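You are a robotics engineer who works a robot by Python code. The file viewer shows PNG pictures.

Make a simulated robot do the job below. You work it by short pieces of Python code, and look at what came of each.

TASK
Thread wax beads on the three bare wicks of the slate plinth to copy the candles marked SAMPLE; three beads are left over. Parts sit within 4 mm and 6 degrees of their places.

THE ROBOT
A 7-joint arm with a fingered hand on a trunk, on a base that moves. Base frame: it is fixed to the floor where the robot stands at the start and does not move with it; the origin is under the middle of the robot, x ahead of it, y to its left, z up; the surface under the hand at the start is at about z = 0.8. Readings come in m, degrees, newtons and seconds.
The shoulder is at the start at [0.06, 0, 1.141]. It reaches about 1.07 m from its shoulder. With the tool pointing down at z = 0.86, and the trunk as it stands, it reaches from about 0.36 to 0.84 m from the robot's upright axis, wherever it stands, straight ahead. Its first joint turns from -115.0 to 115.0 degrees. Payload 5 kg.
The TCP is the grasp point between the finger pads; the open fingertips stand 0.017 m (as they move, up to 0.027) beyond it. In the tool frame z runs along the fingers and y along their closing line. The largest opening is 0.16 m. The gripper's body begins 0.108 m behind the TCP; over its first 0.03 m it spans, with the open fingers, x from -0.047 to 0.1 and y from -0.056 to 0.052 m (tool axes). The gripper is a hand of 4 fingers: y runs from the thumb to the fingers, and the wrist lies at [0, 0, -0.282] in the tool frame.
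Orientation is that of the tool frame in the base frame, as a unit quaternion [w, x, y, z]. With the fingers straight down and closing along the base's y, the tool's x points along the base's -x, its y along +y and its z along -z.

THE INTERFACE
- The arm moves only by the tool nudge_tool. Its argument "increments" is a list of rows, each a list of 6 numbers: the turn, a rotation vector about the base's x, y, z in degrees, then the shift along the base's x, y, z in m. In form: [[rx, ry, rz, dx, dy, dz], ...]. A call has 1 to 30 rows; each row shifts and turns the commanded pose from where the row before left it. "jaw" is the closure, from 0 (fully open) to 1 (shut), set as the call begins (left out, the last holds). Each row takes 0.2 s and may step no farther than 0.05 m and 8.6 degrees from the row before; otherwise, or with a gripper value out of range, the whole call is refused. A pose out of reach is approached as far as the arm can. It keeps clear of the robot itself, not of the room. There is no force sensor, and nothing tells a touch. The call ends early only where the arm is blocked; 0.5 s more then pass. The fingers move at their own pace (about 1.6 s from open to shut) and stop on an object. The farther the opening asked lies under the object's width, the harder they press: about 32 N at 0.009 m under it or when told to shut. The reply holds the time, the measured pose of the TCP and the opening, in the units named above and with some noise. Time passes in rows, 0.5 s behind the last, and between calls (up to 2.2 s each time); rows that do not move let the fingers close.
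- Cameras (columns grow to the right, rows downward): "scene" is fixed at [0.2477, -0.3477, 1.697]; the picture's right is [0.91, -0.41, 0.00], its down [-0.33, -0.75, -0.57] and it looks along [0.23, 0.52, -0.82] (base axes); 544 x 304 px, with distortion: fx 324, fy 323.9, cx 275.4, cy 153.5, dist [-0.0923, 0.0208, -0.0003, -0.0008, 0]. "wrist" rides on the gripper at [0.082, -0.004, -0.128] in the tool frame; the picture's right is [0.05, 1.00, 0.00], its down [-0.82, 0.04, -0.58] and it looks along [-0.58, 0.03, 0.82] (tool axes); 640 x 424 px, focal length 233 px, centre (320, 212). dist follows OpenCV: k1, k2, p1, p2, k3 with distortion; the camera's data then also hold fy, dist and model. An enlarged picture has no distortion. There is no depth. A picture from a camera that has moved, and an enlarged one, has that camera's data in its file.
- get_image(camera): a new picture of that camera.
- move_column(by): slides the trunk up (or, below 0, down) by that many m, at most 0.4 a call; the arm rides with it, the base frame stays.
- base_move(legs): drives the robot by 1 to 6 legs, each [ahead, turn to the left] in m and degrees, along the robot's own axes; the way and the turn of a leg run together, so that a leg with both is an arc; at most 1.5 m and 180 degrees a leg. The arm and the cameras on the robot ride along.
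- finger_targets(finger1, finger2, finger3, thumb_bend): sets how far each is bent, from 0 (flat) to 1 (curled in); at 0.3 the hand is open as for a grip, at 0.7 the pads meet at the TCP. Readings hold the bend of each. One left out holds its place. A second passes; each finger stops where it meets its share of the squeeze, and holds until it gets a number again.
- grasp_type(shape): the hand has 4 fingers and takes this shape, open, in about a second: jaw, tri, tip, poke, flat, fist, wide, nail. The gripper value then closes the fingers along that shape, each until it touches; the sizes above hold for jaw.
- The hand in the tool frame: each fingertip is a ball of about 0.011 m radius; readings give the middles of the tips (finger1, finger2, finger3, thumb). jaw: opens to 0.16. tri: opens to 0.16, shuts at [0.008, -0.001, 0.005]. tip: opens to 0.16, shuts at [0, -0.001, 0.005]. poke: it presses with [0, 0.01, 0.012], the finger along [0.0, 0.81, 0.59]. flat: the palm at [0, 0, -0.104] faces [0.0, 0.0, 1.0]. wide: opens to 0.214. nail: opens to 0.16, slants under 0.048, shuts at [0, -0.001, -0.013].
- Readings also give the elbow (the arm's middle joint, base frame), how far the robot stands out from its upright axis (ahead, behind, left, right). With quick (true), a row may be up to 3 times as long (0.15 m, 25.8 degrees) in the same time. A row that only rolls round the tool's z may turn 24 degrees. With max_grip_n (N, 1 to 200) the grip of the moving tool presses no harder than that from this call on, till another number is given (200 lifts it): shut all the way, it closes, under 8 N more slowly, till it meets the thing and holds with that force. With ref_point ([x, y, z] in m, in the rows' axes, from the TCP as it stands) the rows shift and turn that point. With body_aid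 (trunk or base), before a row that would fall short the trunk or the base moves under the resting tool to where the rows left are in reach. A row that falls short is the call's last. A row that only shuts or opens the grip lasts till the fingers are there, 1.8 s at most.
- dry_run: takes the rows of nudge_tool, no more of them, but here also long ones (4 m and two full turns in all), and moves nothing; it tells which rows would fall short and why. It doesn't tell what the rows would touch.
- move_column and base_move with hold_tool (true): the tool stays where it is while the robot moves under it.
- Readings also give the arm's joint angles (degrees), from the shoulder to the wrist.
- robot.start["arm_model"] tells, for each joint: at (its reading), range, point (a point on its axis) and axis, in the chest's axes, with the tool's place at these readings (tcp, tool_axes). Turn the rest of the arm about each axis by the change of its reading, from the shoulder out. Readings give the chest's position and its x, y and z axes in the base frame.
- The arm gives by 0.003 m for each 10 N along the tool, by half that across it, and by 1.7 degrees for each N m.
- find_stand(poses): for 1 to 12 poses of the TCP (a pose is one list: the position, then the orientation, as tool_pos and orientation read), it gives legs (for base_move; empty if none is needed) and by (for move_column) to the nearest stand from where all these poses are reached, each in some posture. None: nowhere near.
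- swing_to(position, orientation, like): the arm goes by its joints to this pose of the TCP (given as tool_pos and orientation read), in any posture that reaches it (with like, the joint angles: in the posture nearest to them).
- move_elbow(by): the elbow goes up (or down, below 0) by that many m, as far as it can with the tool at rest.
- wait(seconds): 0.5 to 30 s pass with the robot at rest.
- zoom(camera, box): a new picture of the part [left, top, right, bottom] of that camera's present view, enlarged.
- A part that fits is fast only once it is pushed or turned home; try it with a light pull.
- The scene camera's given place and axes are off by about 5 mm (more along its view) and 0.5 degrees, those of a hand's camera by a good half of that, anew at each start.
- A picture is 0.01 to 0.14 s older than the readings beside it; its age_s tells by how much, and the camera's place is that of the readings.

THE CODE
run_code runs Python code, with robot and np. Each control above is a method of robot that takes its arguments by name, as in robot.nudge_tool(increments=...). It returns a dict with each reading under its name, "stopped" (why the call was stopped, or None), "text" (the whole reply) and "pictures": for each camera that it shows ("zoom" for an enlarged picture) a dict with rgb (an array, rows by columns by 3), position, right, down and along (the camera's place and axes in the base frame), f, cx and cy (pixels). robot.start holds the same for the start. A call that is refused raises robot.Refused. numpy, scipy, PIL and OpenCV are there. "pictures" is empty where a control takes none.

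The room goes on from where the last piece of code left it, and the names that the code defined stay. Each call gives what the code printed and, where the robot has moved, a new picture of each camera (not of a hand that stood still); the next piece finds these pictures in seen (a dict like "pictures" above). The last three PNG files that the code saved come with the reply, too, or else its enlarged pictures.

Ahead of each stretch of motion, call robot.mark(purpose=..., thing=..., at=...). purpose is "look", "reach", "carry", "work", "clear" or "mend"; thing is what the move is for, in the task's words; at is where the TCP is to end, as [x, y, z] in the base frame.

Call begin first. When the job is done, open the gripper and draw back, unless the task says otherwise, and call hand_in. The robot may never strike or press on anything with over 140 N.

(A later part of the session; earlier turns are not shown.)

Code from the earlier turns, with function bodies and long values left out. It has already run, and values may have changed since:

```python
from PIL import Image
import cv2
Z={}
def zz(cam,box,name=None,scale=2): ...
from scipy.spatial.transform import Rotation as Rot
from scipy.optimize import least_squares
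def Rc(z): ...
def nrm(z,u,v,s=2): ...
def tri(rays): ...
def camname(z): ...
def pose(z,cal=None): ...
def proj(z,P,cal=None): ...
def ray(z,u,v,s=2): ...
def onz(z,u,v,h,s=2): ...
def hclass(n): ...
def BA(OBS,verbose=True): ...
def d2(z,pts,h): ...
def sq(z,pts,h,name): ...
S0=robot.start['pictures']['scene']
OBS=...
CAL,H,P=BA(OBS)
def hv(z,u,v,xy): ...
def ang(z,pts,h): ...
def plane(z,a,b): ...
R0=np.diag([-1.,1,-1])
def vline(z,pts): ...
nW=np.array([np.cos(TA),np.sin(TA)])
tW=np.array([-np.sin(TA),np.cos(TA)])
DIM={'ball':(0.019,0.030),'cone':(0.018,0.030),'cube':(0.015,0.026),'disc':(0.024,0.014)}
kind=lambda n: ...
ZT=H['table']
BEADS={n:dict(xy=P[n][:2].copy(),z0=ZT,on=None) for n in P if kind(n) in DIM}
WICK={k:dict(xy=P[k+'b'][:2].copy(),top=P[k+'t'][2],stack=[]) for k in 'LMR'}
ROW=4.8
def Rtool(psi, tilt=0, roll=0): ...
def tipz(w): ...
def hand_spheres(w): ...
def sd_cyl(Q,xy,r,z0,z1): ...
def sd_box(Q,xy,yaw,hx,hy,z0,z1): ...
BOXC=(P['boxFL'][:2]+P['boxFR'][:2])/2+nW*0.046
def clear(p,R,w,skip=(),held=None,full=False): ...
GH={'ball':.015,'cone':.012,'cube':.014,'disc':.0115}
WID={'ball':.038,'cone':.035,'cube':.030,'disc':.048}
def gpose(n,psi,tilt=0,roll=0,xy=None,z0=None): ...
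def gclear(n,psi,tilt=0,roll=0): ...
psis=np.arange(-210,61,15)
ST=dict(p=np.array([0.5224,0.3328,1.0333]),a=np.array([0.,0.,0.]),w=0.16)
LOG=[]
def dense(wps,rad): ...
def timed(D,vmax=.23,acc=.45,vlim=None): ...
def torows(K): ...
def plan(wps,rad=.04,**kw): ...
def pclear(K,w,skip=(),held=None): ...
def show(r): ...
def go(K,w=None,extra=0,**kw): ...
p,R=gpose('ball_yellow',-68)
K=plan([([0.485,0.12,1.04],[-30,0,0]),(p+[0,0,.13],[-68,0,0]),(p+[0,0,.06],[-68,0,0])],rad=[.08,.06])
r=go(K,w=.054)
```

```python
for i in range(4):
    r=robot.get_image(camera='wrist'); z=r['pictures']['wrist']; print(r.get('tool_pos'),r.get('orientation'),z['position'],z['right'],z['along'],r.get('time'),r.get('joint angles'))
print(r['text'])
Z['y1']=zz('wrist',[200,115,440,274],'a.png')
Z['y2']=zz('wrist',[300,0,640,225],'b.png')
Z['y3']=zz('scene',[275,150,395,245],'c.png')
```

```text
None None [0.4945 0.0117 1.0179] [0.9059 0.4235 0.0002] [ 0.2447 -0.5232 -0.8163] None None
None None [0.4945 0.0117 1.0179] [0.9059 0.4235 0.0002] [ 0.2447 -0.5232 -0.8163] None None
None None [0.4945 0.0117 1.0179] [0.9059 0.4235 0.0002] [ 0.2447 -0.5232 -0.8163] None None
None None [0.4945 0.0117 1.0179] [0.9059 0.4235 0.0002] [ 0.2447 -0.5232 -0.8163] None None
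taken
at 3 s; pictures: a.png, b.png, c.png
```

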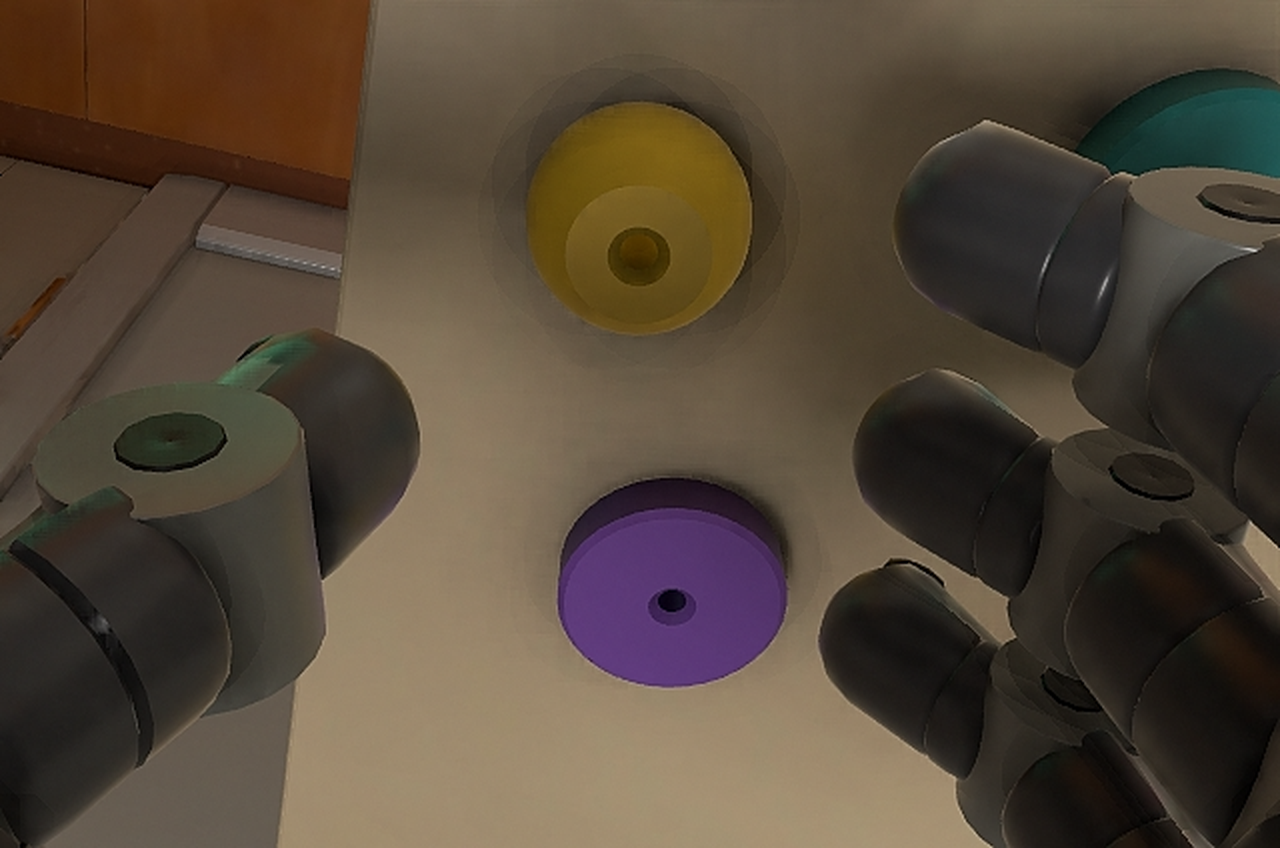

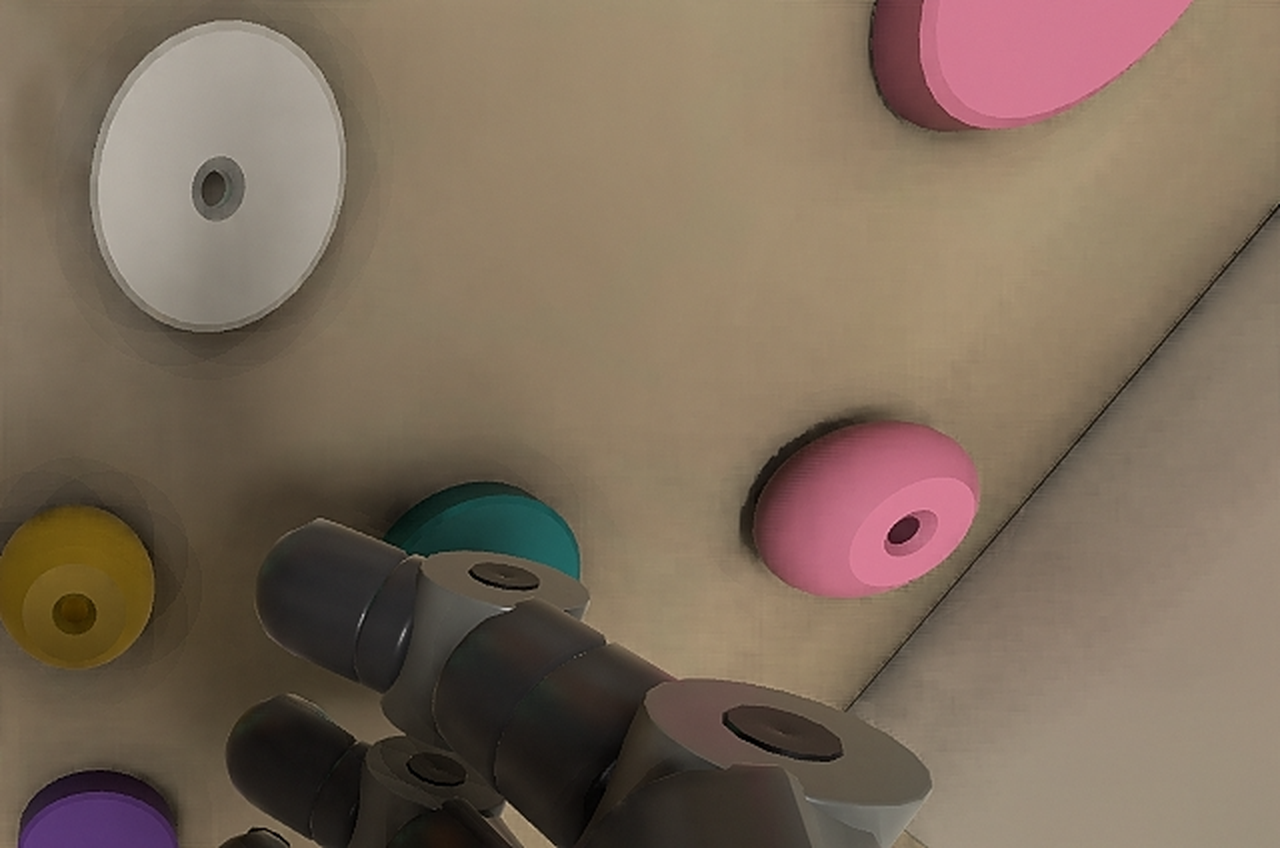

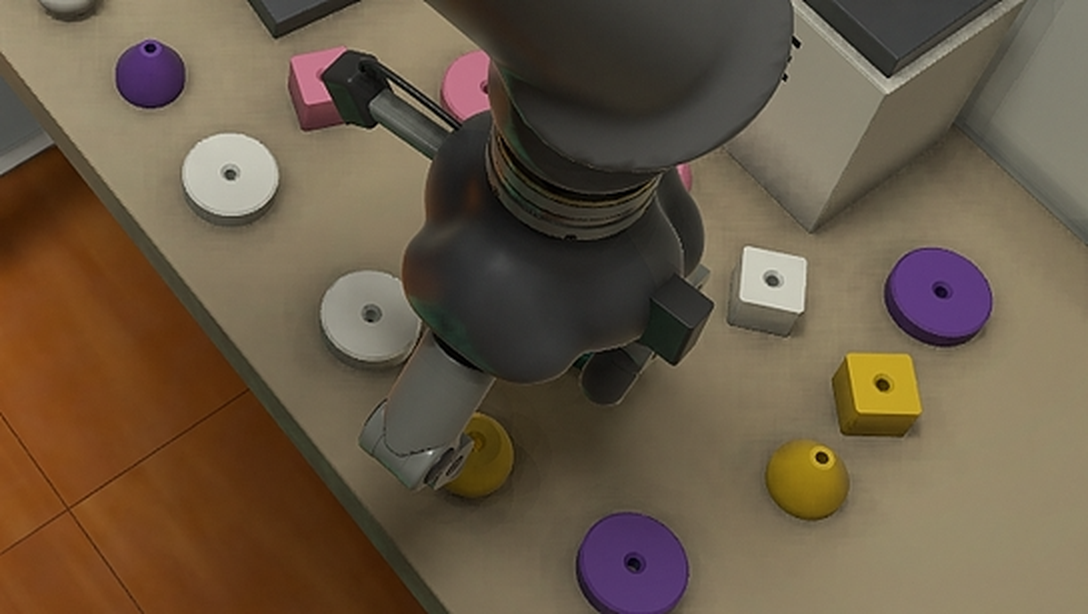

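```python
def addobs(z,d,s=.7,sc=2):
    for n,(u,v) in d.items(): OBS.append((z,n,np.array([(u+.5)/sc-.5,(v+.5)/sc-.5]),s))
addobs(Z['y1'],{'ball_yellow':(638.5,256.5),'disc_purple1':(672,607)})
addobs(Z['y2'],{'disc_white2':(218,188.5),'ball_pink2':(910.5,533)})
CAL,H,P=BA(OBS)
W0=robot.start['pictures']['wrist']
RM=R0.T@Rc(W0); TM=np.array([0.082,-0.004,-0.1276])
def toolpose(z):
    R=Rc(z)@RM.T; return np.array(z['position'])-R@TM,R
def angs(R):
    e=Rot.from_matrix(R@np.diag([-1.,1,-1])).as_euler('ZYX',degrees=True); return np.array([e[0],-e[1],-e[2]])
tp,tR=toolpose(Z['y1']); print(tp,angs(tR),toolpose(W0)[0])
def intool(z,u,v,x,s=2):
    tp,tR=toolpose(z); o,d=ray(z,u,v,s); o=tR.T@(o-tp); d=tR.T@d; return o+d*(x-o[0])/d[0]
print('open: f1 PIP',intool(Z['o3'],947,660,.0394),'DIP',intool(Z['o3'],833,524,.039))
print('f1 PIP',intool(Z['y2'],783,733,.0394),'DIP',intool(Z['y2'],504,576,.039),'f2 DIP',intool(Z['y1'],1152,476,.009))
print('f1 PIP outer',intool(Z['y2'],931,785,.0394),'DIP outer',intool(Z['y2'],589,597,.039))
print('th DIP',intool(Z['y1'],170,442,.012),intool(Z['y1'],33,470,.012))
w=seen['wrist']; print('th PIP',intool(w,152,241,.014,1),intool(w,111,257,.014,1))
print(P['ball_yellow'])
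# overlay the fingertip balls
def circ3(c,r,o,n=90):
    d=c-o;L=np.linalg.norm(d);d/=L;a=np.cross(d,[0,.3,1]);a/=np.linalg.norm(a);b=np.cross(d,a);t=np.linspace(0,2*np.pi,n,endpoint=False)
    return c-d*r*r/L+r*np.sqrt(1-r*r/L/L)*(np.outer(np.cos(t),a)+np.outer(np.sin(t),b))
def overlay(z,curves,name,sc=2,col=(0,255,0),crop=None):
    im=cv2.resize(z['rgb'],None,fx=sc,fy=sc,interpolation=cv2.INTER_CUBIC).copy()
    for C in curves:
        for u,v in proj(z,C): cv2.circle(im,(int(round(((u+.5)*sc-.5)*16)),int(round(((v+.5)*sc-.5)*16))),14,col,-1,cv2.LINE_AA,4)
    if name: Image.fromarray(im).save(name)
    return im
o=pose(Z['y1'])[0]
_=overlay(Z['y1'],[circ3(tp+tR@np.array(t),.011,o) for t in [[.03,.037,.0057],[0,.037,.0057],[-.03,.037,.0057],[0,-.039,.004]]],'a.png')
```

```text
rms 0.3780898070861149 []
scene [-4.7484 -1.8949  8.2454] [-0.2137 -0.0225 -0.3493]
wrist [-2.0675 -0.1589 -0.4721] [-0.1814  0.009  -0.0134]
sd [2.217  2.0904 3.6179 1.417  2.391  3.0714 1.1321 1.7479 2.3588 1.4466 2.2063 2.985  2.7996 3.0551 3.06   3.0705 3.0676 3.1247 2.8417 3.1664]
{'Mt': np.float64(1.0173542717449893), 'ball': np.float64(0.836205137727026), 'cone': np.float64(0.8364662753599255), 'cube': np.float64(0.8322469516905254), 'disc': np.float64(0.8204532279417543), 'pl': np.float64(0.8219721878395997), 'tLR': np.float64(0.9781238556198181), 'table': np.float64(0.8073279824210008)}
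[ 0.5291 -0.0628  0.8904] [-67.9128   0.0361  -0.0158] [0.5225 0.3329 1.0325]
open: f1 PIP [ 0.0394  0.0771 -0.0555] DIP [ 0.039   0.0912 -0.0142]
f1 PIP [ 0.0394  0.069  -0.0507] DIP [ 0.039   0.0573 -0.0081] f2 DIP [ 0.009   0.0549 -0.0127]
f1 PIP outer [ 0.0394  0.0775 -0.0595] DIP outer [ 0.039   0.0665 -0.0145]
th DIP [ 0.012  -0.0509 -0.0192] [ 0.012  -0.0624 -0.0253]
th PIP [ 0.014  -0.071  -0.0575] [ 0.014  -0.0806 -0.0668]
[ 0.5261 -0.0609  0.8362]
at 3 s; pictures: a.png
```

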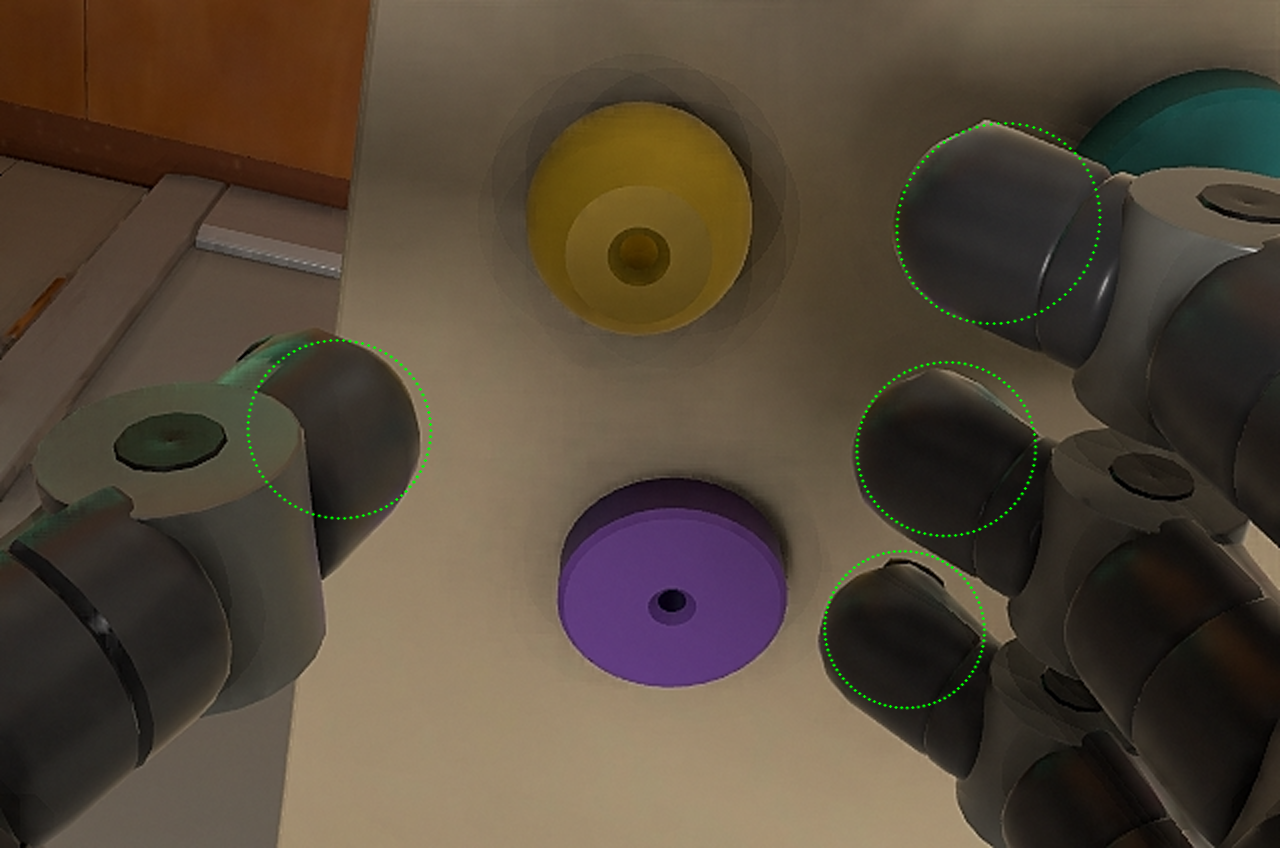

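```python
from scipy.ndimage import map_coordinates,gaussian_filter
def prep(z):
    if '_lab' not in z:
        L=cv2.cvtColor(z['rgb'],cv2.COLOR_RGB2LAB).astype(float); z['_lab']=gaussian_filter(L,(.7,.7,0))
    return z['_lab']
def edges(z,uv,nv,rng):
    L=prep(z); t=np.arange(-rng,rng+.01,.25)
    X=uv[:,None,0]+nv[:,None,0]*t; Y=uv[:,None,1]+nv[:,None,1]*t
    tv=np.c_[-nv[:,1],nv[:,0]]
    V=sum(np.stack([map_coordinates(L[...,c],[Y+k*tv[:,None,1],X+k*tv[:,None,0]],order=1,mode='nearest') for c in range(3)],-1) for k in(-1.,0,1.))/3
    G=np.linalg.norm((V[:,4:]-V[:,:-4])*[1,1.5,1.5],axis=-1); tt=t[2:-2]
    Gw=G*np.exp(-.5*(tt/rng)**2); i=Gw.argmax(1); off=[]
    for g,j in zip(G,i):
        a,b=max(0,j-4),min(len(g),j+5); w=np.maximum(g[a:b]-.6*g[j],0); off.append((w*tt[a:b]).sum()/(w.sum()+1e-9))
    h,w_=L.shape[:2]; ins=(uv[:,0]>2)&(uv[:,0]<w_-3)&(uv[:,1]>2)&(uv[:,1]<h-3)
    return uv+nv*np.array(off)[:,None],G[np.arange(len(G)),i]*ins
def normals(uv):
    d=np.roll(uv,-1,0)-np.roll(uv,1,0); d/=np.linalg.norm(d,axis=1)[:,None]+1e-12; return np.c_[d[:,1],-d[:,0]]
FT=[]
def addtip(z,c,who,a0,a1):
    tp,tR=toolpose(z); C=tp+tR@np.array(c); uv=proj(z,circ3(C,.011,pose(z)[0],120)); cc=proj(z,C)[0]; nv=normals(uv)
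    an=np.degrees(np.arctan2(-(uv-cc)[:,1],(uv-cc)[:,0]))%360; m=((an-a0)%360)<((a1-a0)%360)
    e,g=edges(z,uv[m],nv[m],z['f']/.15*.002); FT.append((z,C,who,e[g>4]))
for x in(.03,0,-.03):
    addtip(Z['y1'],[x,.037,.006],'f',135,225); addtip(Z['o3'],[x,.091,.006],'f',125,185)
addtip(Z['y1'],[0,-.039,.004],'t',-30,60); addtip(Z['h2'],[0,-.093,.004],'t',-5,55)
def tipres(cal,rf,rt):
    out=[]
    for z,C,who,e in FT:
        o,R=pose(z,cal); d=np.c_[(e+.5-[z['cx'],z['cy']])/z['f'],np.ones(len(e))]@R.T; d/=np.linalg.norm(d,axis=1)[:,None]
        out.append(np.linalg.norm(np.cross(C-o,d),axis=1)-(rf if who=='f' else rt))
    return out
for free in(True,False):
    f=lambda x:np.concatenate(tipres({'wrist':np.r_[x[:3],CAL['wrist'][3:]]},*(x[3:] if free else (.011,.011))))*1000
    s=least_squares(f,np.r_[0,0,0,.011,.011],loss='soft_l1',f_scale=.2,x_scale=1e-3); print(s.x*1000,np.std(s.fun),'tool axes',RM@s.x[:3]*1000)
    print([np.round([r.mean()*1000,r.std()*1000],2) for r in tipres({'wrist':np.r_[s.x[:3],CAL['wrist'][3:]]},*s.x[3:])])
```

```text
[-0.0961 -0.9943  0.4485  9.7065 11.88  ] 0.3923522741685253 tool axes [ 0.5475 -0.1246  0.9401]
[array([-0.19,  0.36]), array([0.27, 0.26]), array([0.01, 0.14]), array([0.1 , 0.07]), array([0.13, 0.45]), array([-0.14,  0.14]), array([-0.14,  0.1 ]), array([0.46, 0.7 ])]
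[-1.3918 -1.2192  0.9198 11.     11.    ] 0.43029082926137974 tool axes [ 0.3923 -1.414   1.4547]
[array([-0.27,  0.4 ]), array([0.19, 0.11]), array([-0.08,  0.09]), array([0.02, 0.14]), array([0.03, 0.39]), array([-0.21,  0.3 ]), array([-0.27,  0.23]), array([0.6, 0.7])]
at 3 s; pictures: none, as the robot has not moved
```

```python
WPRI=np.array([-.0008,-.0011,.0007])
def BA(OBS,verbose=True):
    names=sorted({o[1] for o in OBS}); cls=sorted({hclass(n) for n in names})
    par={'Lt':'Lb','Mt':'Mb','Rt':'Rb','pFRb':'pFR','pFLb':'pFL'}
    xyn=[n for n in names if n not in par]
    def unpack(x):
        cal={'scene':x[:6],'wrist':x[6:12]}; H=dict(zip(cls,x[12:12+len(cls)])); xy=dict(zip(xyn,x[12+len(cls):].reshape(-1,2)))
        return cal,H,{n:np.r_[xy[par.get(n,n)],H[hclass(n)]] for n in names}
    x0=np.r_[CAL['scene'],CAL['wrist'],[H.get(c,.83) for c in cls]]
    for n in xyn:
        z,_,uv,_=[o for o in OBS if o[1]==n][0]; x0=np.r_[x0,onz(z,*uv,H.get(hclass(n),.83),1)[:2]]
    sig=np.r_[.004,.004,.007,[np.radians(.4)]*3,.0012,.0007,.0008,[np.radians(.25)]*3]; mu=np.r_[np.zeros(6),WPRI,np.zeros(3)]
    grp={}
    for i,o in enumerate(OBS): grp.setdefault(id(o[0]),[]).append(i)
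    UV=np.array([o[2] for o in OBS]); SG=np.array([o[3] for o in OBS])[:,None]
    def f(x):
        cal,Hh,Pp=unpack(x); out=np.zeros_like(UV)
        for ii in grp.values(): out[ii]=proj(OBS[ii[0]][0],np.array([Pp[OBS[i][1]] for i in ii]),cal)
        return np.r_[((out-UV)/SG).ravel(),(x[:12]-mu)/sig]
    s=least_squares(f,x0,loss='soft_l1',x_scale=1e-3)
    cal,Hh,Pp=unpack(s.x)
    if verbose:
        r=s.fun[:-12].reshape(-1,2)
        print('rms',np.sqrt((r**2).mean()),[(camname(o[0]),o[1],np.round(e,1)) for o,e in zip(OBS,r) if np.abs(e).max()>2])
        for k,c in cal.items(): print(k,c[:3]*1000,np.degrees(c[3:]))
        print({k:round(float(v),4) for k,v in Hh.items()})
    return cal,Hh,Pp
CAL,H,P=BA(OBS)
def sync():
    global ZT,BOXC,WALL
    ZT=H['table']
    for n,b in BEADS.items():
        if b['on'] is None: b['xy']=P[n][:2].copy(); b['z0']=ZT
    for k in 'LMR': WICK[k]['xy']=P[k+'b'][:2].copy(); WICK[k]['top']=P[k+'t'][2]
    BOXC=(P['boxFL'][:2]+P['boxFR'][:2])/2+nW*0.046
    a=vline(Z['c1'],[(1088,233),(310,606)]); b=vline(Z['c2'],[(0,731),(268,528)])
    t=np.linalg.solve(np.c_[a[1],-b[1]],b[0]-a[0]); WALL=(a[0]+t[0]*a[1])@nW
    print('wall',WALL,'table back',onz(Z['p3'],880,62,ZT)[:2]@nW,onz(Z['c1'],423,419,ZT)[:2]@nW)
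sync()
print(toolpose(LOG[-1]['pictures']['wrist'])[0],toolpose(Z['y1'])[0],P['ball_yellow'],WICK)
```

```text
rms 0.3802693360645619 []
scene [-4.2065 -1.3477  9.1013] [-0.2203 -0.0556 -0.4006]
wrist [-1.6923 -1.0752  0.686 ] [-0.1847  0.04   -0.0673]
{'Mt': 1.0158, 'ball': 0.8346, 'cone': 0.8348, 'cube': 0.8306, 'disc': 0.8188, 'pl': 0.8203, 'tLR': 0.9766, 'table': 0.8057}
wall 0.8338640615773587 table back 0.824953592761176 0.8263730130952793
Traceback (most recent call last):
  File "code21", line 41, in <module>
    print(toolpose(LOG[-1]['pictures']['wrist'])[0],toolpose(Z['y1'])[0],P['ball_yellow'],WICK)
                   ~~~~~~~~~~~~~~~~~~~^^^^^^^^^
KeyError: 'wrist'
at 3 s; pictures: none, as the robot has not moved
```

```python
def tipz(w): return 0.005
def hand_spheres(w):
    S=[]; s=(w-.054)/.106
    for x,sg in[(.03,1),(0,1),(-.03,1),(0,-1)]:
        if sg>0: ch=[(.038,-.105,.013,.011),(.068+.009*s,-.053-.003*s,.0125,.0105),(.055+.035*s,-.012-.004*s,.0105,.0095),(.010+w/2,.006,.0105,.010)]
        else:    ch=[(.040,-.108,.015,.014),(.070+.002*s,-.056-.002*s,.0135,.014),(.051+.036*s,-.017-.003*s,.0125,.012),(.012+w/2,.004,.012,.012)]
        for a,b in zip(ch[:-1],ch[1:]):
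            for t in np.linspace(0,1,6):
                y,z_,r,hx=np.array(a)*(1-t)+np.array(b)*t; S.append((x,sg*y,z_,r,0))
        for y,z_,r,hx in ch[1:3]:
            for an in np.radians([-90,-45,0,45,90]):
                for dx in(-1,1): S.append((x+dx*(hx-.002),sg*(y+(r-.002)*np.cos(an)),z_+(r-.002)*np.sin(an),.002,0))
    for x in np.linspace(-.032,.032,5):
        for y in np.linspace(-.038,.038,5):
            if y<-.02 and abs(x)>.02: continue
            for z_ in(-.122,-.15): S.append((x,y,z_,.018,1))
    for z_ in(-.138,-.162): S.append((-.054,0,z_,.014,1))
    for x,z_ in[(.06,-.135),(.085,-.125),(.09,-.145)]: S.append((x,-.004,z_,.019,2))
    for z_ in np.linspace(-.18,-.30,6): S.append((0,0,z_,.035 if z_>-.22 else .055,3))
    return np.array(S)
GH.update(ball=.015)
off=toolpose(Z['y1'])[0]-ST['p']; print(off)
p,R=gpose('ball_yellow',-68); print(p)
K=plan([(p-off*[1,1,0]+[0,0,.03],[-68,0,0]),(p-off*[1,1,0],[-68,0,0])],rad=.01,vmax=.12)
print(pclear(K,.054,skip=('ball_yellow',)))
r=go(K)
Z['y4']=zz('wrist',[240,140,400,246],'a.png'); print(toolpose(Z['y4'])[0])
def hold(w,n=1,**kw):
    r=robot.nudge_tool(increments=[[0.]*6]*n,jaw=float(1-w/.16),**kw); ST['w']=w; ST['r']=r; show(r); return r
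r=hold(.033,max_grip_n=10)
Z['y5']=zz('wrist',[240,140,400,246],'b.png'); print(toolpose(Z['y5'])[0])
```

```text
[-0.0006  0.0009  0.    ]
[ 0.5274 -0.0604  0.8257]
(np.float64(13.6), 'disc_teal', array([  0.528 ,  -0.0612,   0.8257, -68.    ,   0.    ,   0.    ]))
cmd [ 0.528  -0.0612  0.8257] [-68.   0.   0.] 5 rows
time 4.6 | stopped None | tool_pos [0.528, -0.0606, 0.8255] | orientation [0.0, 0.558, 0.83, 0.001] | gripper_width 0.0539 | bend [0.57, 0.57, 0.57, 0.56] | fingertips [[0.0303, 0.0369, 0.0059], [-0.0003, 0.0369, 0.0052], [-0.0307, 0.0368, 0.006], [0.0, -0.0399, 0.0033]] | joint angles [5.1, 34.8, -2.8, 117.4, -4.7, 32.3, -40.8] | 
[ 0.5285 -0.0617  0.825 ]
time 6.3 | stopped None | tool_pos [0.5278, -0.0606, 0.8257] | orientation [0.001, 0.558, 0.83, 0.001] | gripper_width 0.0328 | bend [0.64, 0.61, 0.64, 0.62] | fingertips [[0.0302, 0.0238, 0.0049], [-0.0002, 0.0285, 0.0071], [-0.0305, 0.0235, 0.0051], [0.0006, -0.0265, 0.0033]] | joint angles [5.1, 34.8, -2.8, 117.4, -4.7, 32.3, -40.9] | 
[ 0.5283 -0.0616  0.8252]
at 6 s; pictures: scene, wrist, a.png, b.png
```

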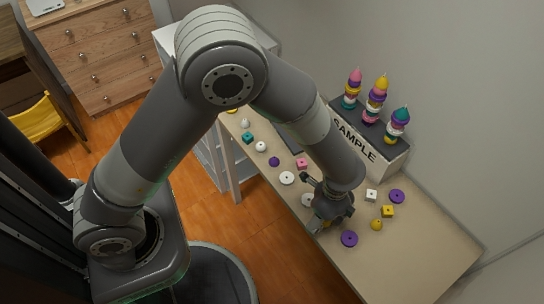

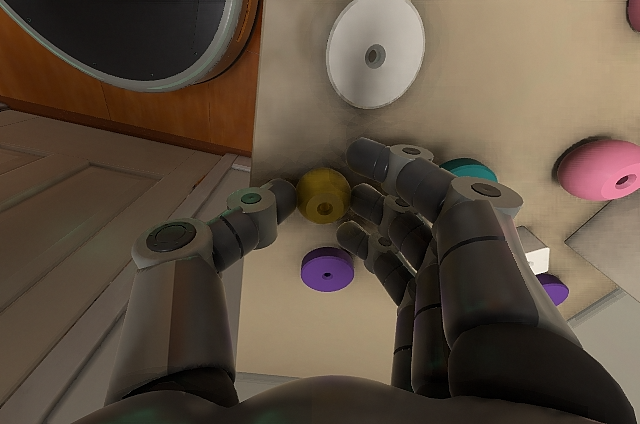

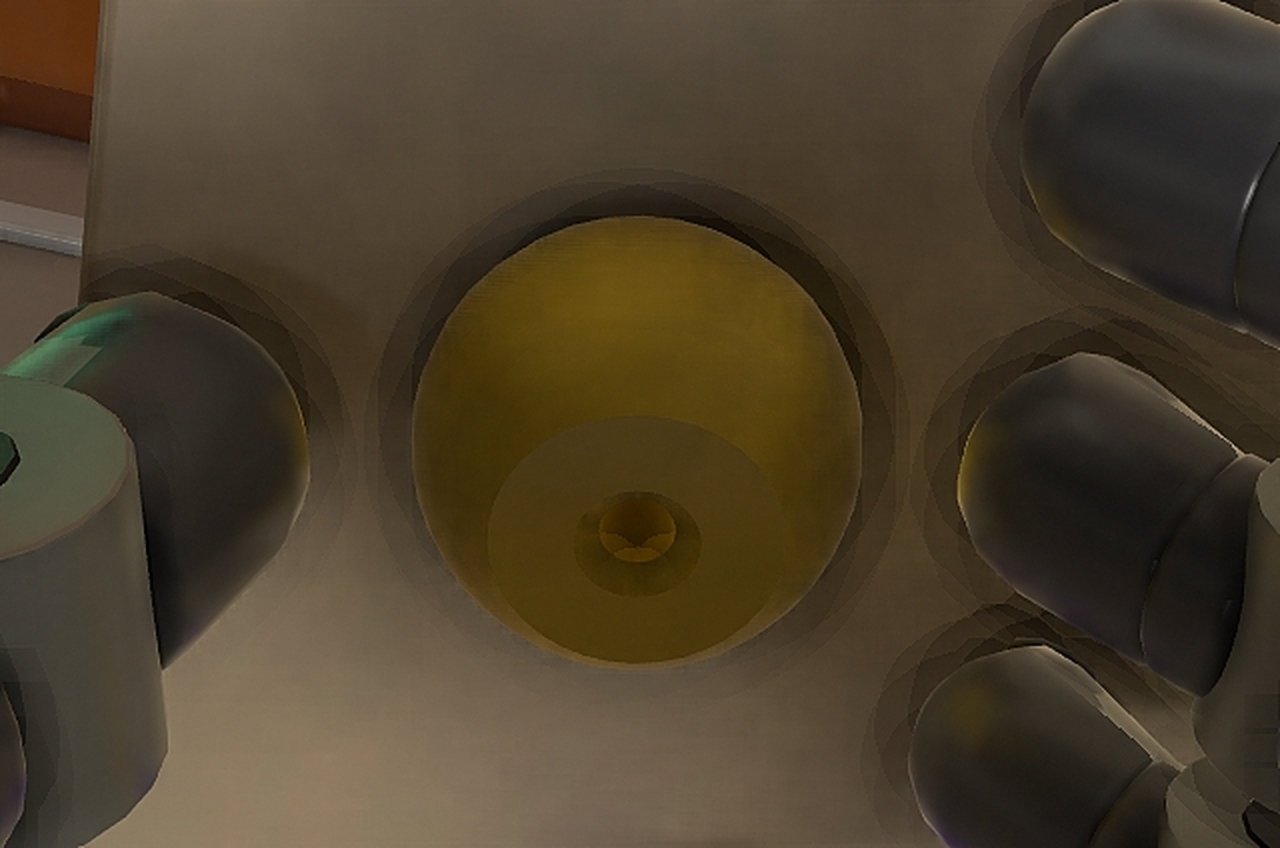

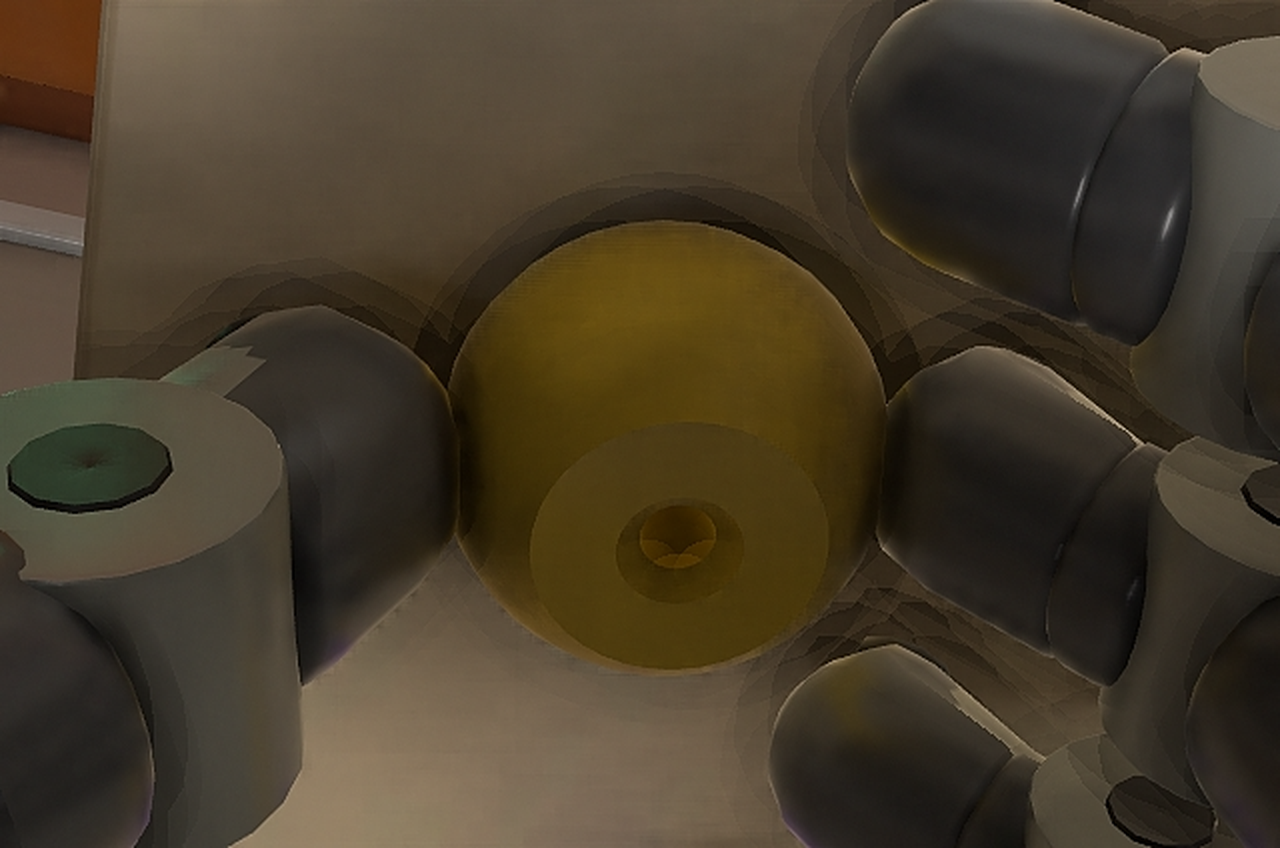

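```python
SH=dict(ball=dict(R=.0185,h=.029,rt=.0115),disc=dict(R=.0235,h=.0135,c=.0012),cube=dict(a=.0148,h=.025,c=.002),cone=dict(h=.029,rt=.0055,prof=[(0,.015),(.003,.017),(.007,.0178),(.012,.0165),(.02,.0115),(.029,.0055)]),csk=.005,hole=.003)
def ringpts(r,z_,n):
    t=np.linspace(0,2*np.pi,n,endpoint=False); return np.c_[r*np.cos(t),r*np.sin(t),np.full(n,z_)],np.c_[-np.sin(t),np.cos(t),np.zeros(n)]
def model(k,oc,sh=None):
    # points and tangents in the bead's frame (origin: middle of its foot); oc: camera in that frame
    sh=sh or SH; m=sh[k]; out=[]; od=oc[:2]/np.linalg.norm(oc[:2])
    if k!='cone': out.append(ringpts(sh['csk'],m['h'],40))
    if k=='ball':
        out.append(ringpts(m['rt'],m['h'],70)); c=np.array([0,0,m['h']/2]); C=circ3(c,m['R'],oc,110); T=np.roll(C,-1,0)-np.roll(C,1,0)
        out.append((C,T/np.linalg.norm(T,axis=1)[:,None],np.abs(C[:,2]-c[2])<m['h']/2-.0015))
    if k=='disc':
        p,t=ringpts(m['R']-m['c'],m['h'],90); out.append((p,t,(p[:,:2]@od)>-.3*m['R']))
        p,t=ringpts(m['R'],m['h']-m['c'],90); out.append((p,t,np.abs(p[:,:2]@od)>-1))
        p,t=ringpts(m['R'],m['c'],90); out.append((p,t,(p[:,:2]@od)>.45*m['R']))
    if k=='cube':
        a=m['a']; s=np.linspace(-a+.003,a-.003,20)
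        for n in([1,0],[0,1],[-1,0],[0,-1]):
            n=np.array(n,float); t=np.array([-n[1],n[0]]); xy=n*a+np.outer(s,t); T=np.tile(np.r_[t,0],(20,1))
            out.append((np.c_[xy,np.full(20,m['h'])],T)); out.append((np.c_[xy,np.zeros(20)],T,np.full(20,(oc[:2]@n-a)>.02)))
    if k=='cone':
        out.append(ringpts(m['rt'],m['h'],40)); out.append(ringpts(sh['hole'],m['h'],30))
        from scipy.interpolate import PchipInterpolator
        pr=np.array(m['prof']); F=PchipInterpolator(pr[:,0],pr[:,1]); zs=np.linspace(0,m['h'],300); rs=F(zs)
        # outline = envelope of the rings, by support in 110 directions round the line of sight
        c=np.array([0,0,.010]); d=c-oc; d/=np.linalg.norm(d); a=np.cross(d,[0,0,1]); a/=np.linalg.norm(a); b=np.cross(d,a)
        an=np.linspace(0,2*np.pi,110,endpoint=False); N=np.outer(np.cos(an),a)+np.outer(np.sin(an),b); T=np.cross(d,N); Nn=N.copy()
        for it in range(3):
            hh=np.linalg.norm(Nn[:,:2],axis=1); i=(np.outer(hh,rs)+np.outer(Nn[:,2],zs)).argmax(1)
            C=np.c_[Nn[:,:2]/hh[:,None]*rs[i][:,None],zs[i]]; Nn=np.cross(T,C-oc); Nn/=np.linalg.norm(Nn,axis=1)[:,None]; Nn*=np.sign((Nn*N).sum(1))[:,None]
        out.append((C,T,zs[i]<m['h']-.001))
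    Pm=np.concatenate([o[0] for o in out]); Tm=np.concatenate([o[1] for o in out]); Vm=np.concatenate([o[2] if len(o)>2 else np.ones(len(o[0]),bool) for o in out])
    return Pm,Tm,Vm
def hidden(z,Q,w,tool=None,margin=.0015):
    if w is None: return np.zeros(len(Q),bool)
    tp,tR=tool or toolpose(z); S=hand_spheres(w); S=S[S[:,4]==0] if camname(z)=='wrist' else S
    C=tp+S[:,:3]@tR.T; o=pose(z)[0]; d=Q-o; L=np.linalg.norm(d,axis=1); d/=L[:,None]
    t=d@(C-o).T; dist=np.sqrt(np.maximum(((C-o)**2).sum(1)[None]-t*t,0))
    return ((dist<S[:,3]+margin)&(t<L[:,None]+.008)).any(1)
def bR(x): return Rot.from_rotvec([x[3],x[4],0]).as_matrix()@Rot.from_euler('z',x[5]).as_matrix()
def fit(zs,k,x0,w=None,free=(0,1,2,3,4),shape=(),name=None,rngs=(.003,.002,.001,.0006,.0004),tool=None,prior=None,verbose=True,mask=None):
    import copy
    zs=zs if isinstance(zs,list) else [zs]; x=np.array(x0,float); sh=copy.deepcopy(SH); free=list(free)
    def setp(y):
        xx=x.copy(); xx[free]=y[:len(free)]
        for (a,b),v in zip(shape,y[len(free):]):
            if a is None: sh[b]=v
            elif isinstance(b,int): sh[a]['prof'][b]=(sh[a]['prof'][b][0],v)
            else: sh[a][b]=v
        return xx
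    getp=lambda a,b: sh[b] if a is None else (sh[a]['prof'][b][1] if isinstance(b,int) else sh[a][b])
    def world(z,xx):
        R=bR(xx); Pm,Tm,Vm=model(k,R.T@(pose(z)[0]-xx[:3]),sh); return xx[:3]+Pm@R.T,Tm@R.T,Vm
    for rg in rngs:
        data=[]
        for z in zs:
            Q,T,V=world(z,x); V=V&~hidden(z,Q,w,tool)
            if mask: V=V&mask(z,Q)
            uv=proj(z,Q); d=proj(z,Q+T*1e-4)-uv; d/=np.linalg.norm(d,axis=1)[:,None]; nv=np.c_[d[:,1],-d[:,0]]
            ppm=z['f']/((x[:3]-pose(z)[0])@pose(z)[1][:,2])
            e,g=edges(z,uv,nv,max(1.5,rg*ppm)); V=V&(g>1.2); data.append((z,V,e,nv,np.minimum(g/4,1)))
        def f(y):
            xx=setp(y); r=[(((proj(z,world(z,xx)[0])-e)*nv).sum(1)*wt)[V] for z,V,e,nv,wt in data]
            if prior is not None: r.append(prior(xx))
            return np.concatenate(r)
        y0=np.r_[x[free],[getp(a,b) for a,b in shape]]
        s=least_squares(f,y0,loss='cauchy',f_scale=max(.4,rg*1500),x_scale=[1e-3 if i<3 else .03 for i in free]+[1e-3]*len(shape)); x=setp(s.x)
    if verbose: print(k,'foot',x[:3],'tilt rx,ry',np.degrees(x[3:5]).round(2),'yaw',np.degrees(x[5]).round(1),'med px',np.median(np.abs(s.fun)).round(2),'n',len(s.fun),[(b,round(getp(a,b)*1000,2)) for a,b in shape])
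    if name:
        ims=[overlay(z,[world(z,x)[0][V]],None) for z,V,*_ in data]; Image.fromarray(ims[0]).save(name)
    return x,sh
x,sh=fit([Z['y4'],Z['y1']],'ball',np.r_[P['ball_yellow'][:2],ZT,0,0,0],w=.054,free=(0,1,2),shape=[('ball','R'),('ball','rt'),('ball','h'),(None,'csk')],name='a.png')
SH['ball']=sh['ball']; SH['csk']=sh['csk']
x1,_=fit(Z['y4'],'ball',x,w=.054)
x2,_=fit(Z['y1'],'ball',x,w=.054)
tp,tR=toolpose(Z['y5'])
xh,_=fit(Z['y5'],'ball',x+np.r_[tR[:,1]*.0025,0,0,0],w=.033,name='b.png')
print('in tool',tR.T@(x[:3]-tp),tR.T@(xh[:3]-tp),np.degrees(tR.T@np.r_[xh[3:5],0]))
```

```text
ball foot [ 0.5269 -0.0618  0.8021] tilt rx,ry [0. 0.] yaw 0.0 med px 0.17 n 432 [('R', np.float64(18.94)), ('rt', np.float64(11.67)), ('h', np.float64(29.95)), ('csk', np.float64(4.97))]
ball foot [ 0.5269 -0.0619  0.802 ] tilt rx,ry [ 0.04 -0.03] yaw 0.0 med px 0.14 n 213 []
ball foot [ 0.5269 -0.0614  0.803 ] tilt rx,ry [-0.04 -0.27] yaw 0.0 med px 0.08 n 219 []
ball foot [ 0.5279 -0.0613  0.8029] tilt rx,ry [-1.35  3.63] yaw 0.0 med px 0.16 n 189 []
in tool [ 0.0004 -0.0014  0.0231] [ 0.0005 -0.0003  0.0223] [3.8725 0.1206 0.0034]
at 6 s; pictures: a.png, b.png
```

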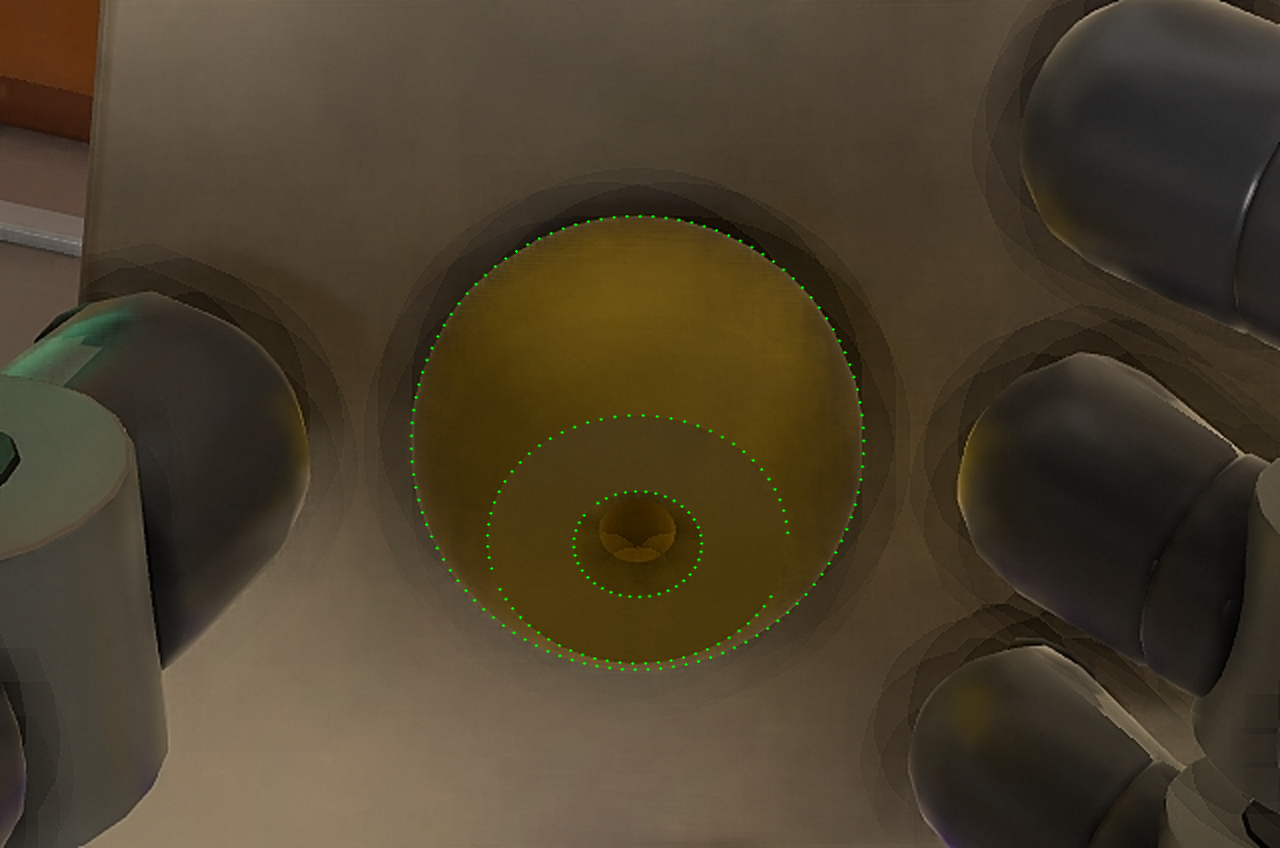

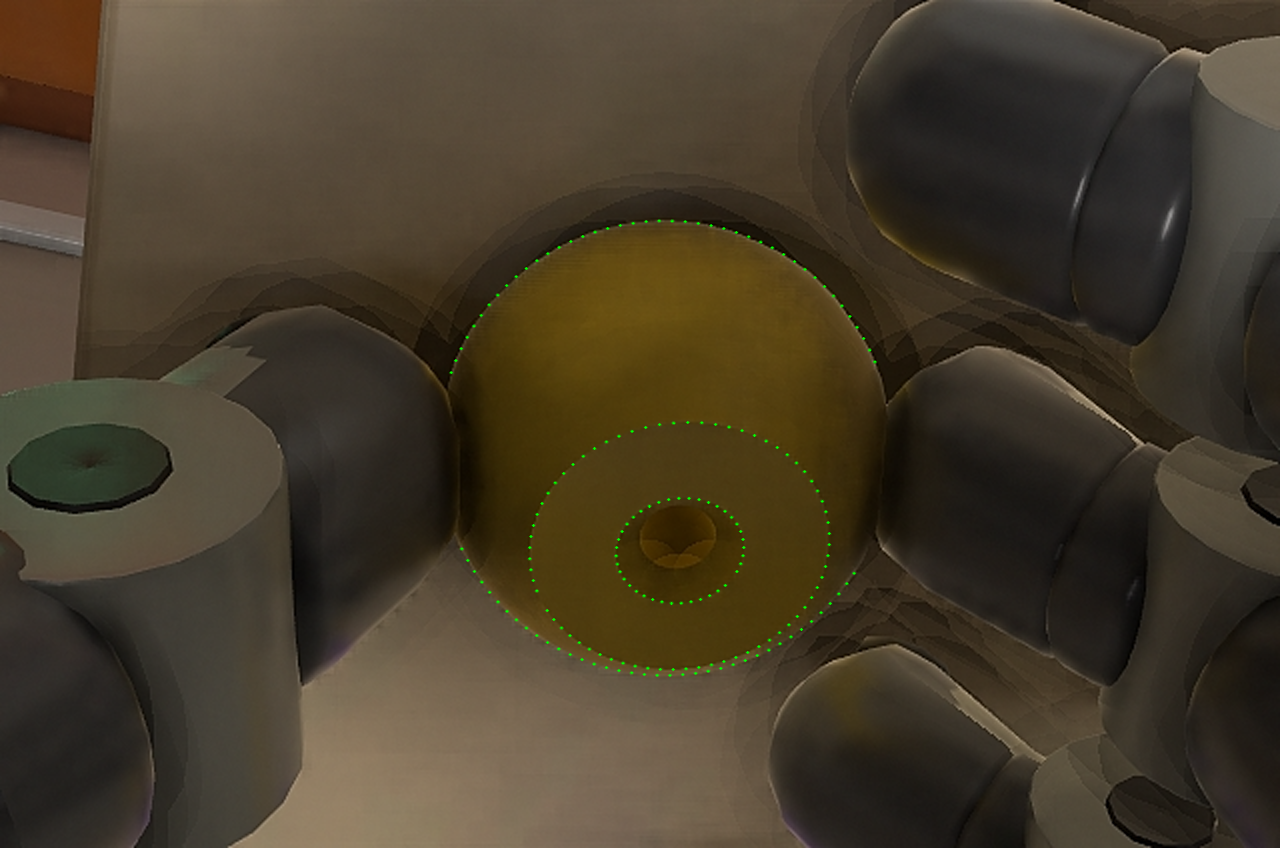

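```python
SH['ball']=dict(R=.01896,h=.030,rt=.01166); SH['csk']=.005
print(' '*4,' '.join('%4d'%a for a in psis))
for k in 'LMR':
    print(k,'  ',' '.join('%4d'%(min(clear(np.r_[WICK[k]['xy'],WICK[k]['top']-d],Rtool(a),.056,skip=(k,))[0] for d in(0,.03,.06,.094))*1000) for a in psis))
def inhand(z,x):
    tp,tR=toolpose(z); return tR.T@(x[:3]-tp),tR.T@bR(x)
def xof(pw,Rw):
    ax=Rw[:,2]; v=np.cross([0,0,1],ax); n=np.linalg.norm(v); rv=v/max(n,1e-12)*np.arctan2(n,ax[2]); Ry=Rot.from_rotvec(rv).as_matrix().T@Rw
    return np.r_[pw,rv[:2],np.arctan2(Ry[1,0],Ry[0,0])]
def upright(psi,hR):
    s=least_squares(lambda a:(Rtool(psi,*a)@hR[:,2])[:2],[0,0]); return np.r_[psi,s.x]
HP,HR=inhand(Z['y5'],xh)
a=upright(-60,HR); print(a)
tgt=np.r_[WICK['R']['xy'],WICK['R']['top']+.028]-Rtool(*a)@HP
K=plan([(ST['p']+[0,0,.11],ST['a']),(np.r_[tgt[:2]+[-.02,-.12],1.045],a),(tgt+[0,0,.015],a),(tgt,a)],rad=[.07,.06,.015])
print(K,pclear(K[2:],.034,held='ball_yellow'))
```

```text
-210 -195 -180 -165 -150 -135 -120 -105  -90  -75  -60  -45  -30  -15    0   15   30   45   60
L       5    0    4    5   -2   11   21   25   18   19   29   31   27   13    3    1   21   29   26
M       5    0    3    1   -2   12   29   40   48   48   36   23    5    0    2    1   -2   11   29
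R      27   13    2    1   21   21   12    4  -17   -1   10   19    5    0    4    5   -2   12   21
[-60.       0.0742  -3.9934]
[[  0.528   -0.0612   0.8257 -68.       0.       0.    ]
 [  0.528   -0.0612   0.8352 -68.       0.       0.    ]
 [  0.528   -0.0612   0.8622 -68.       0.       0.    ]
 [  0.5292  -0.056    0.9045 -67.7643   0.0022  -0.1177]
 [  0.5336  -0.035    0.9441 -66.8215   0.0109  -0.5883]
 [  0.5407  -0.0009   0.9727 -65.2877   0.0251  -1.3539]
 [  0.5487   0.0371   0.9961 -63.5773   0.041   -2.2077]
 [  0.5568   0.0752   1.0193 -61.8819   0.0567  -3.054 ]
 [  0.5649   0.1164   1.0362 -60.617    0.0684  -3.6854]
 [  0.5727   0.1601   1.0433 -60.0406   0.0738  -3.9731]
 [  0.5789   0.1971   1.0429 -60.       0.0742  -3.9934]
 [  0.5833   0.2237   1.0421 -60.       0.0742  -3.9934]
 [  0.5854   0.2359   1.0328 -60.       0.0742  -3.9934]
 [  0.5855   0.2366   1.0268 -60.       0.0742  -3.9934]] (np.float64(28.3), 'wickR', array([  0.5855,   0.2366,   1.0268, -60.    ,   0.0742,  -3.9934]))
at 6 s; pictures: none, as the robot has not moved
```

```python
robot.mark(purpose='carry',thing='yellow ball bead',at=[float(tgt[0]),float(tgt[1]),.885])
r=go(K)
BOXW=[240,110,400,246]
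Z['r1']=zz('wrist',[200,70,440,250],'a.png'); Z['r2']=zz('wrist',[240,140,400,246])
tp,tR=toolpose(Z['r2']); print(tp,angs(tR))
xh,_=fit(Z['r2'],'ball',xof(tp+tR@HP,tR@HR),w=.033,name='b.png')
print(inhand(Z['r2'],xh)[0],WICK['R'])
def szoom(pt,name=None,hw=45):
    u,v=proj(S0,pt)[0]; return zz('scene',[int(u-hw),int(v-hw*.565),int(u+hw),int(v+hw*.565)],name)
Z['r3']=szoom(np.r_[WICK['R']['xy'],WICK['R']['top']],'c.png')
```

```text
cmd [0.5855 0.2366 1.0268] [-60.       0.0742  -3.9934] 13 rows
time 9.3 | stopped None | tool_pos [0.5846, 0.2374, 1.0258] | orientation [0.019, 0.5, 0.865, 0.03] | gripper_width 0.0331 | bend [0.62, 0.61, 0.62, 0.61] | fingertips [[0.0294, 0.0271, 0.0064], [0.0003, 0.028, 0.0072], [-0.0293, 0.0266, 0.0066], [0.0002, -0.0294, 0.0034]] | joint angles [-20.1, 24.9, 5.3, 96.0, -20.0, 64.7, -21.5] | 
[0.5855 0.237  1.0267] [-60.0628   0.1639  -3.9419]
ball foot [0.5854 0.2369 1.0028] tilt rx,ry [ 0.71 -2.02] yaw 7.8 med px 0.13 n 192 []
[ 0.     -0.0017  0.0238] {'xy': array([0.5863, 0.2376]), 'top': np.float64(0.97655996125505), 'stack': []}
at 9 s; pictures: scene, wrist, a.png, b.png, c.png
```

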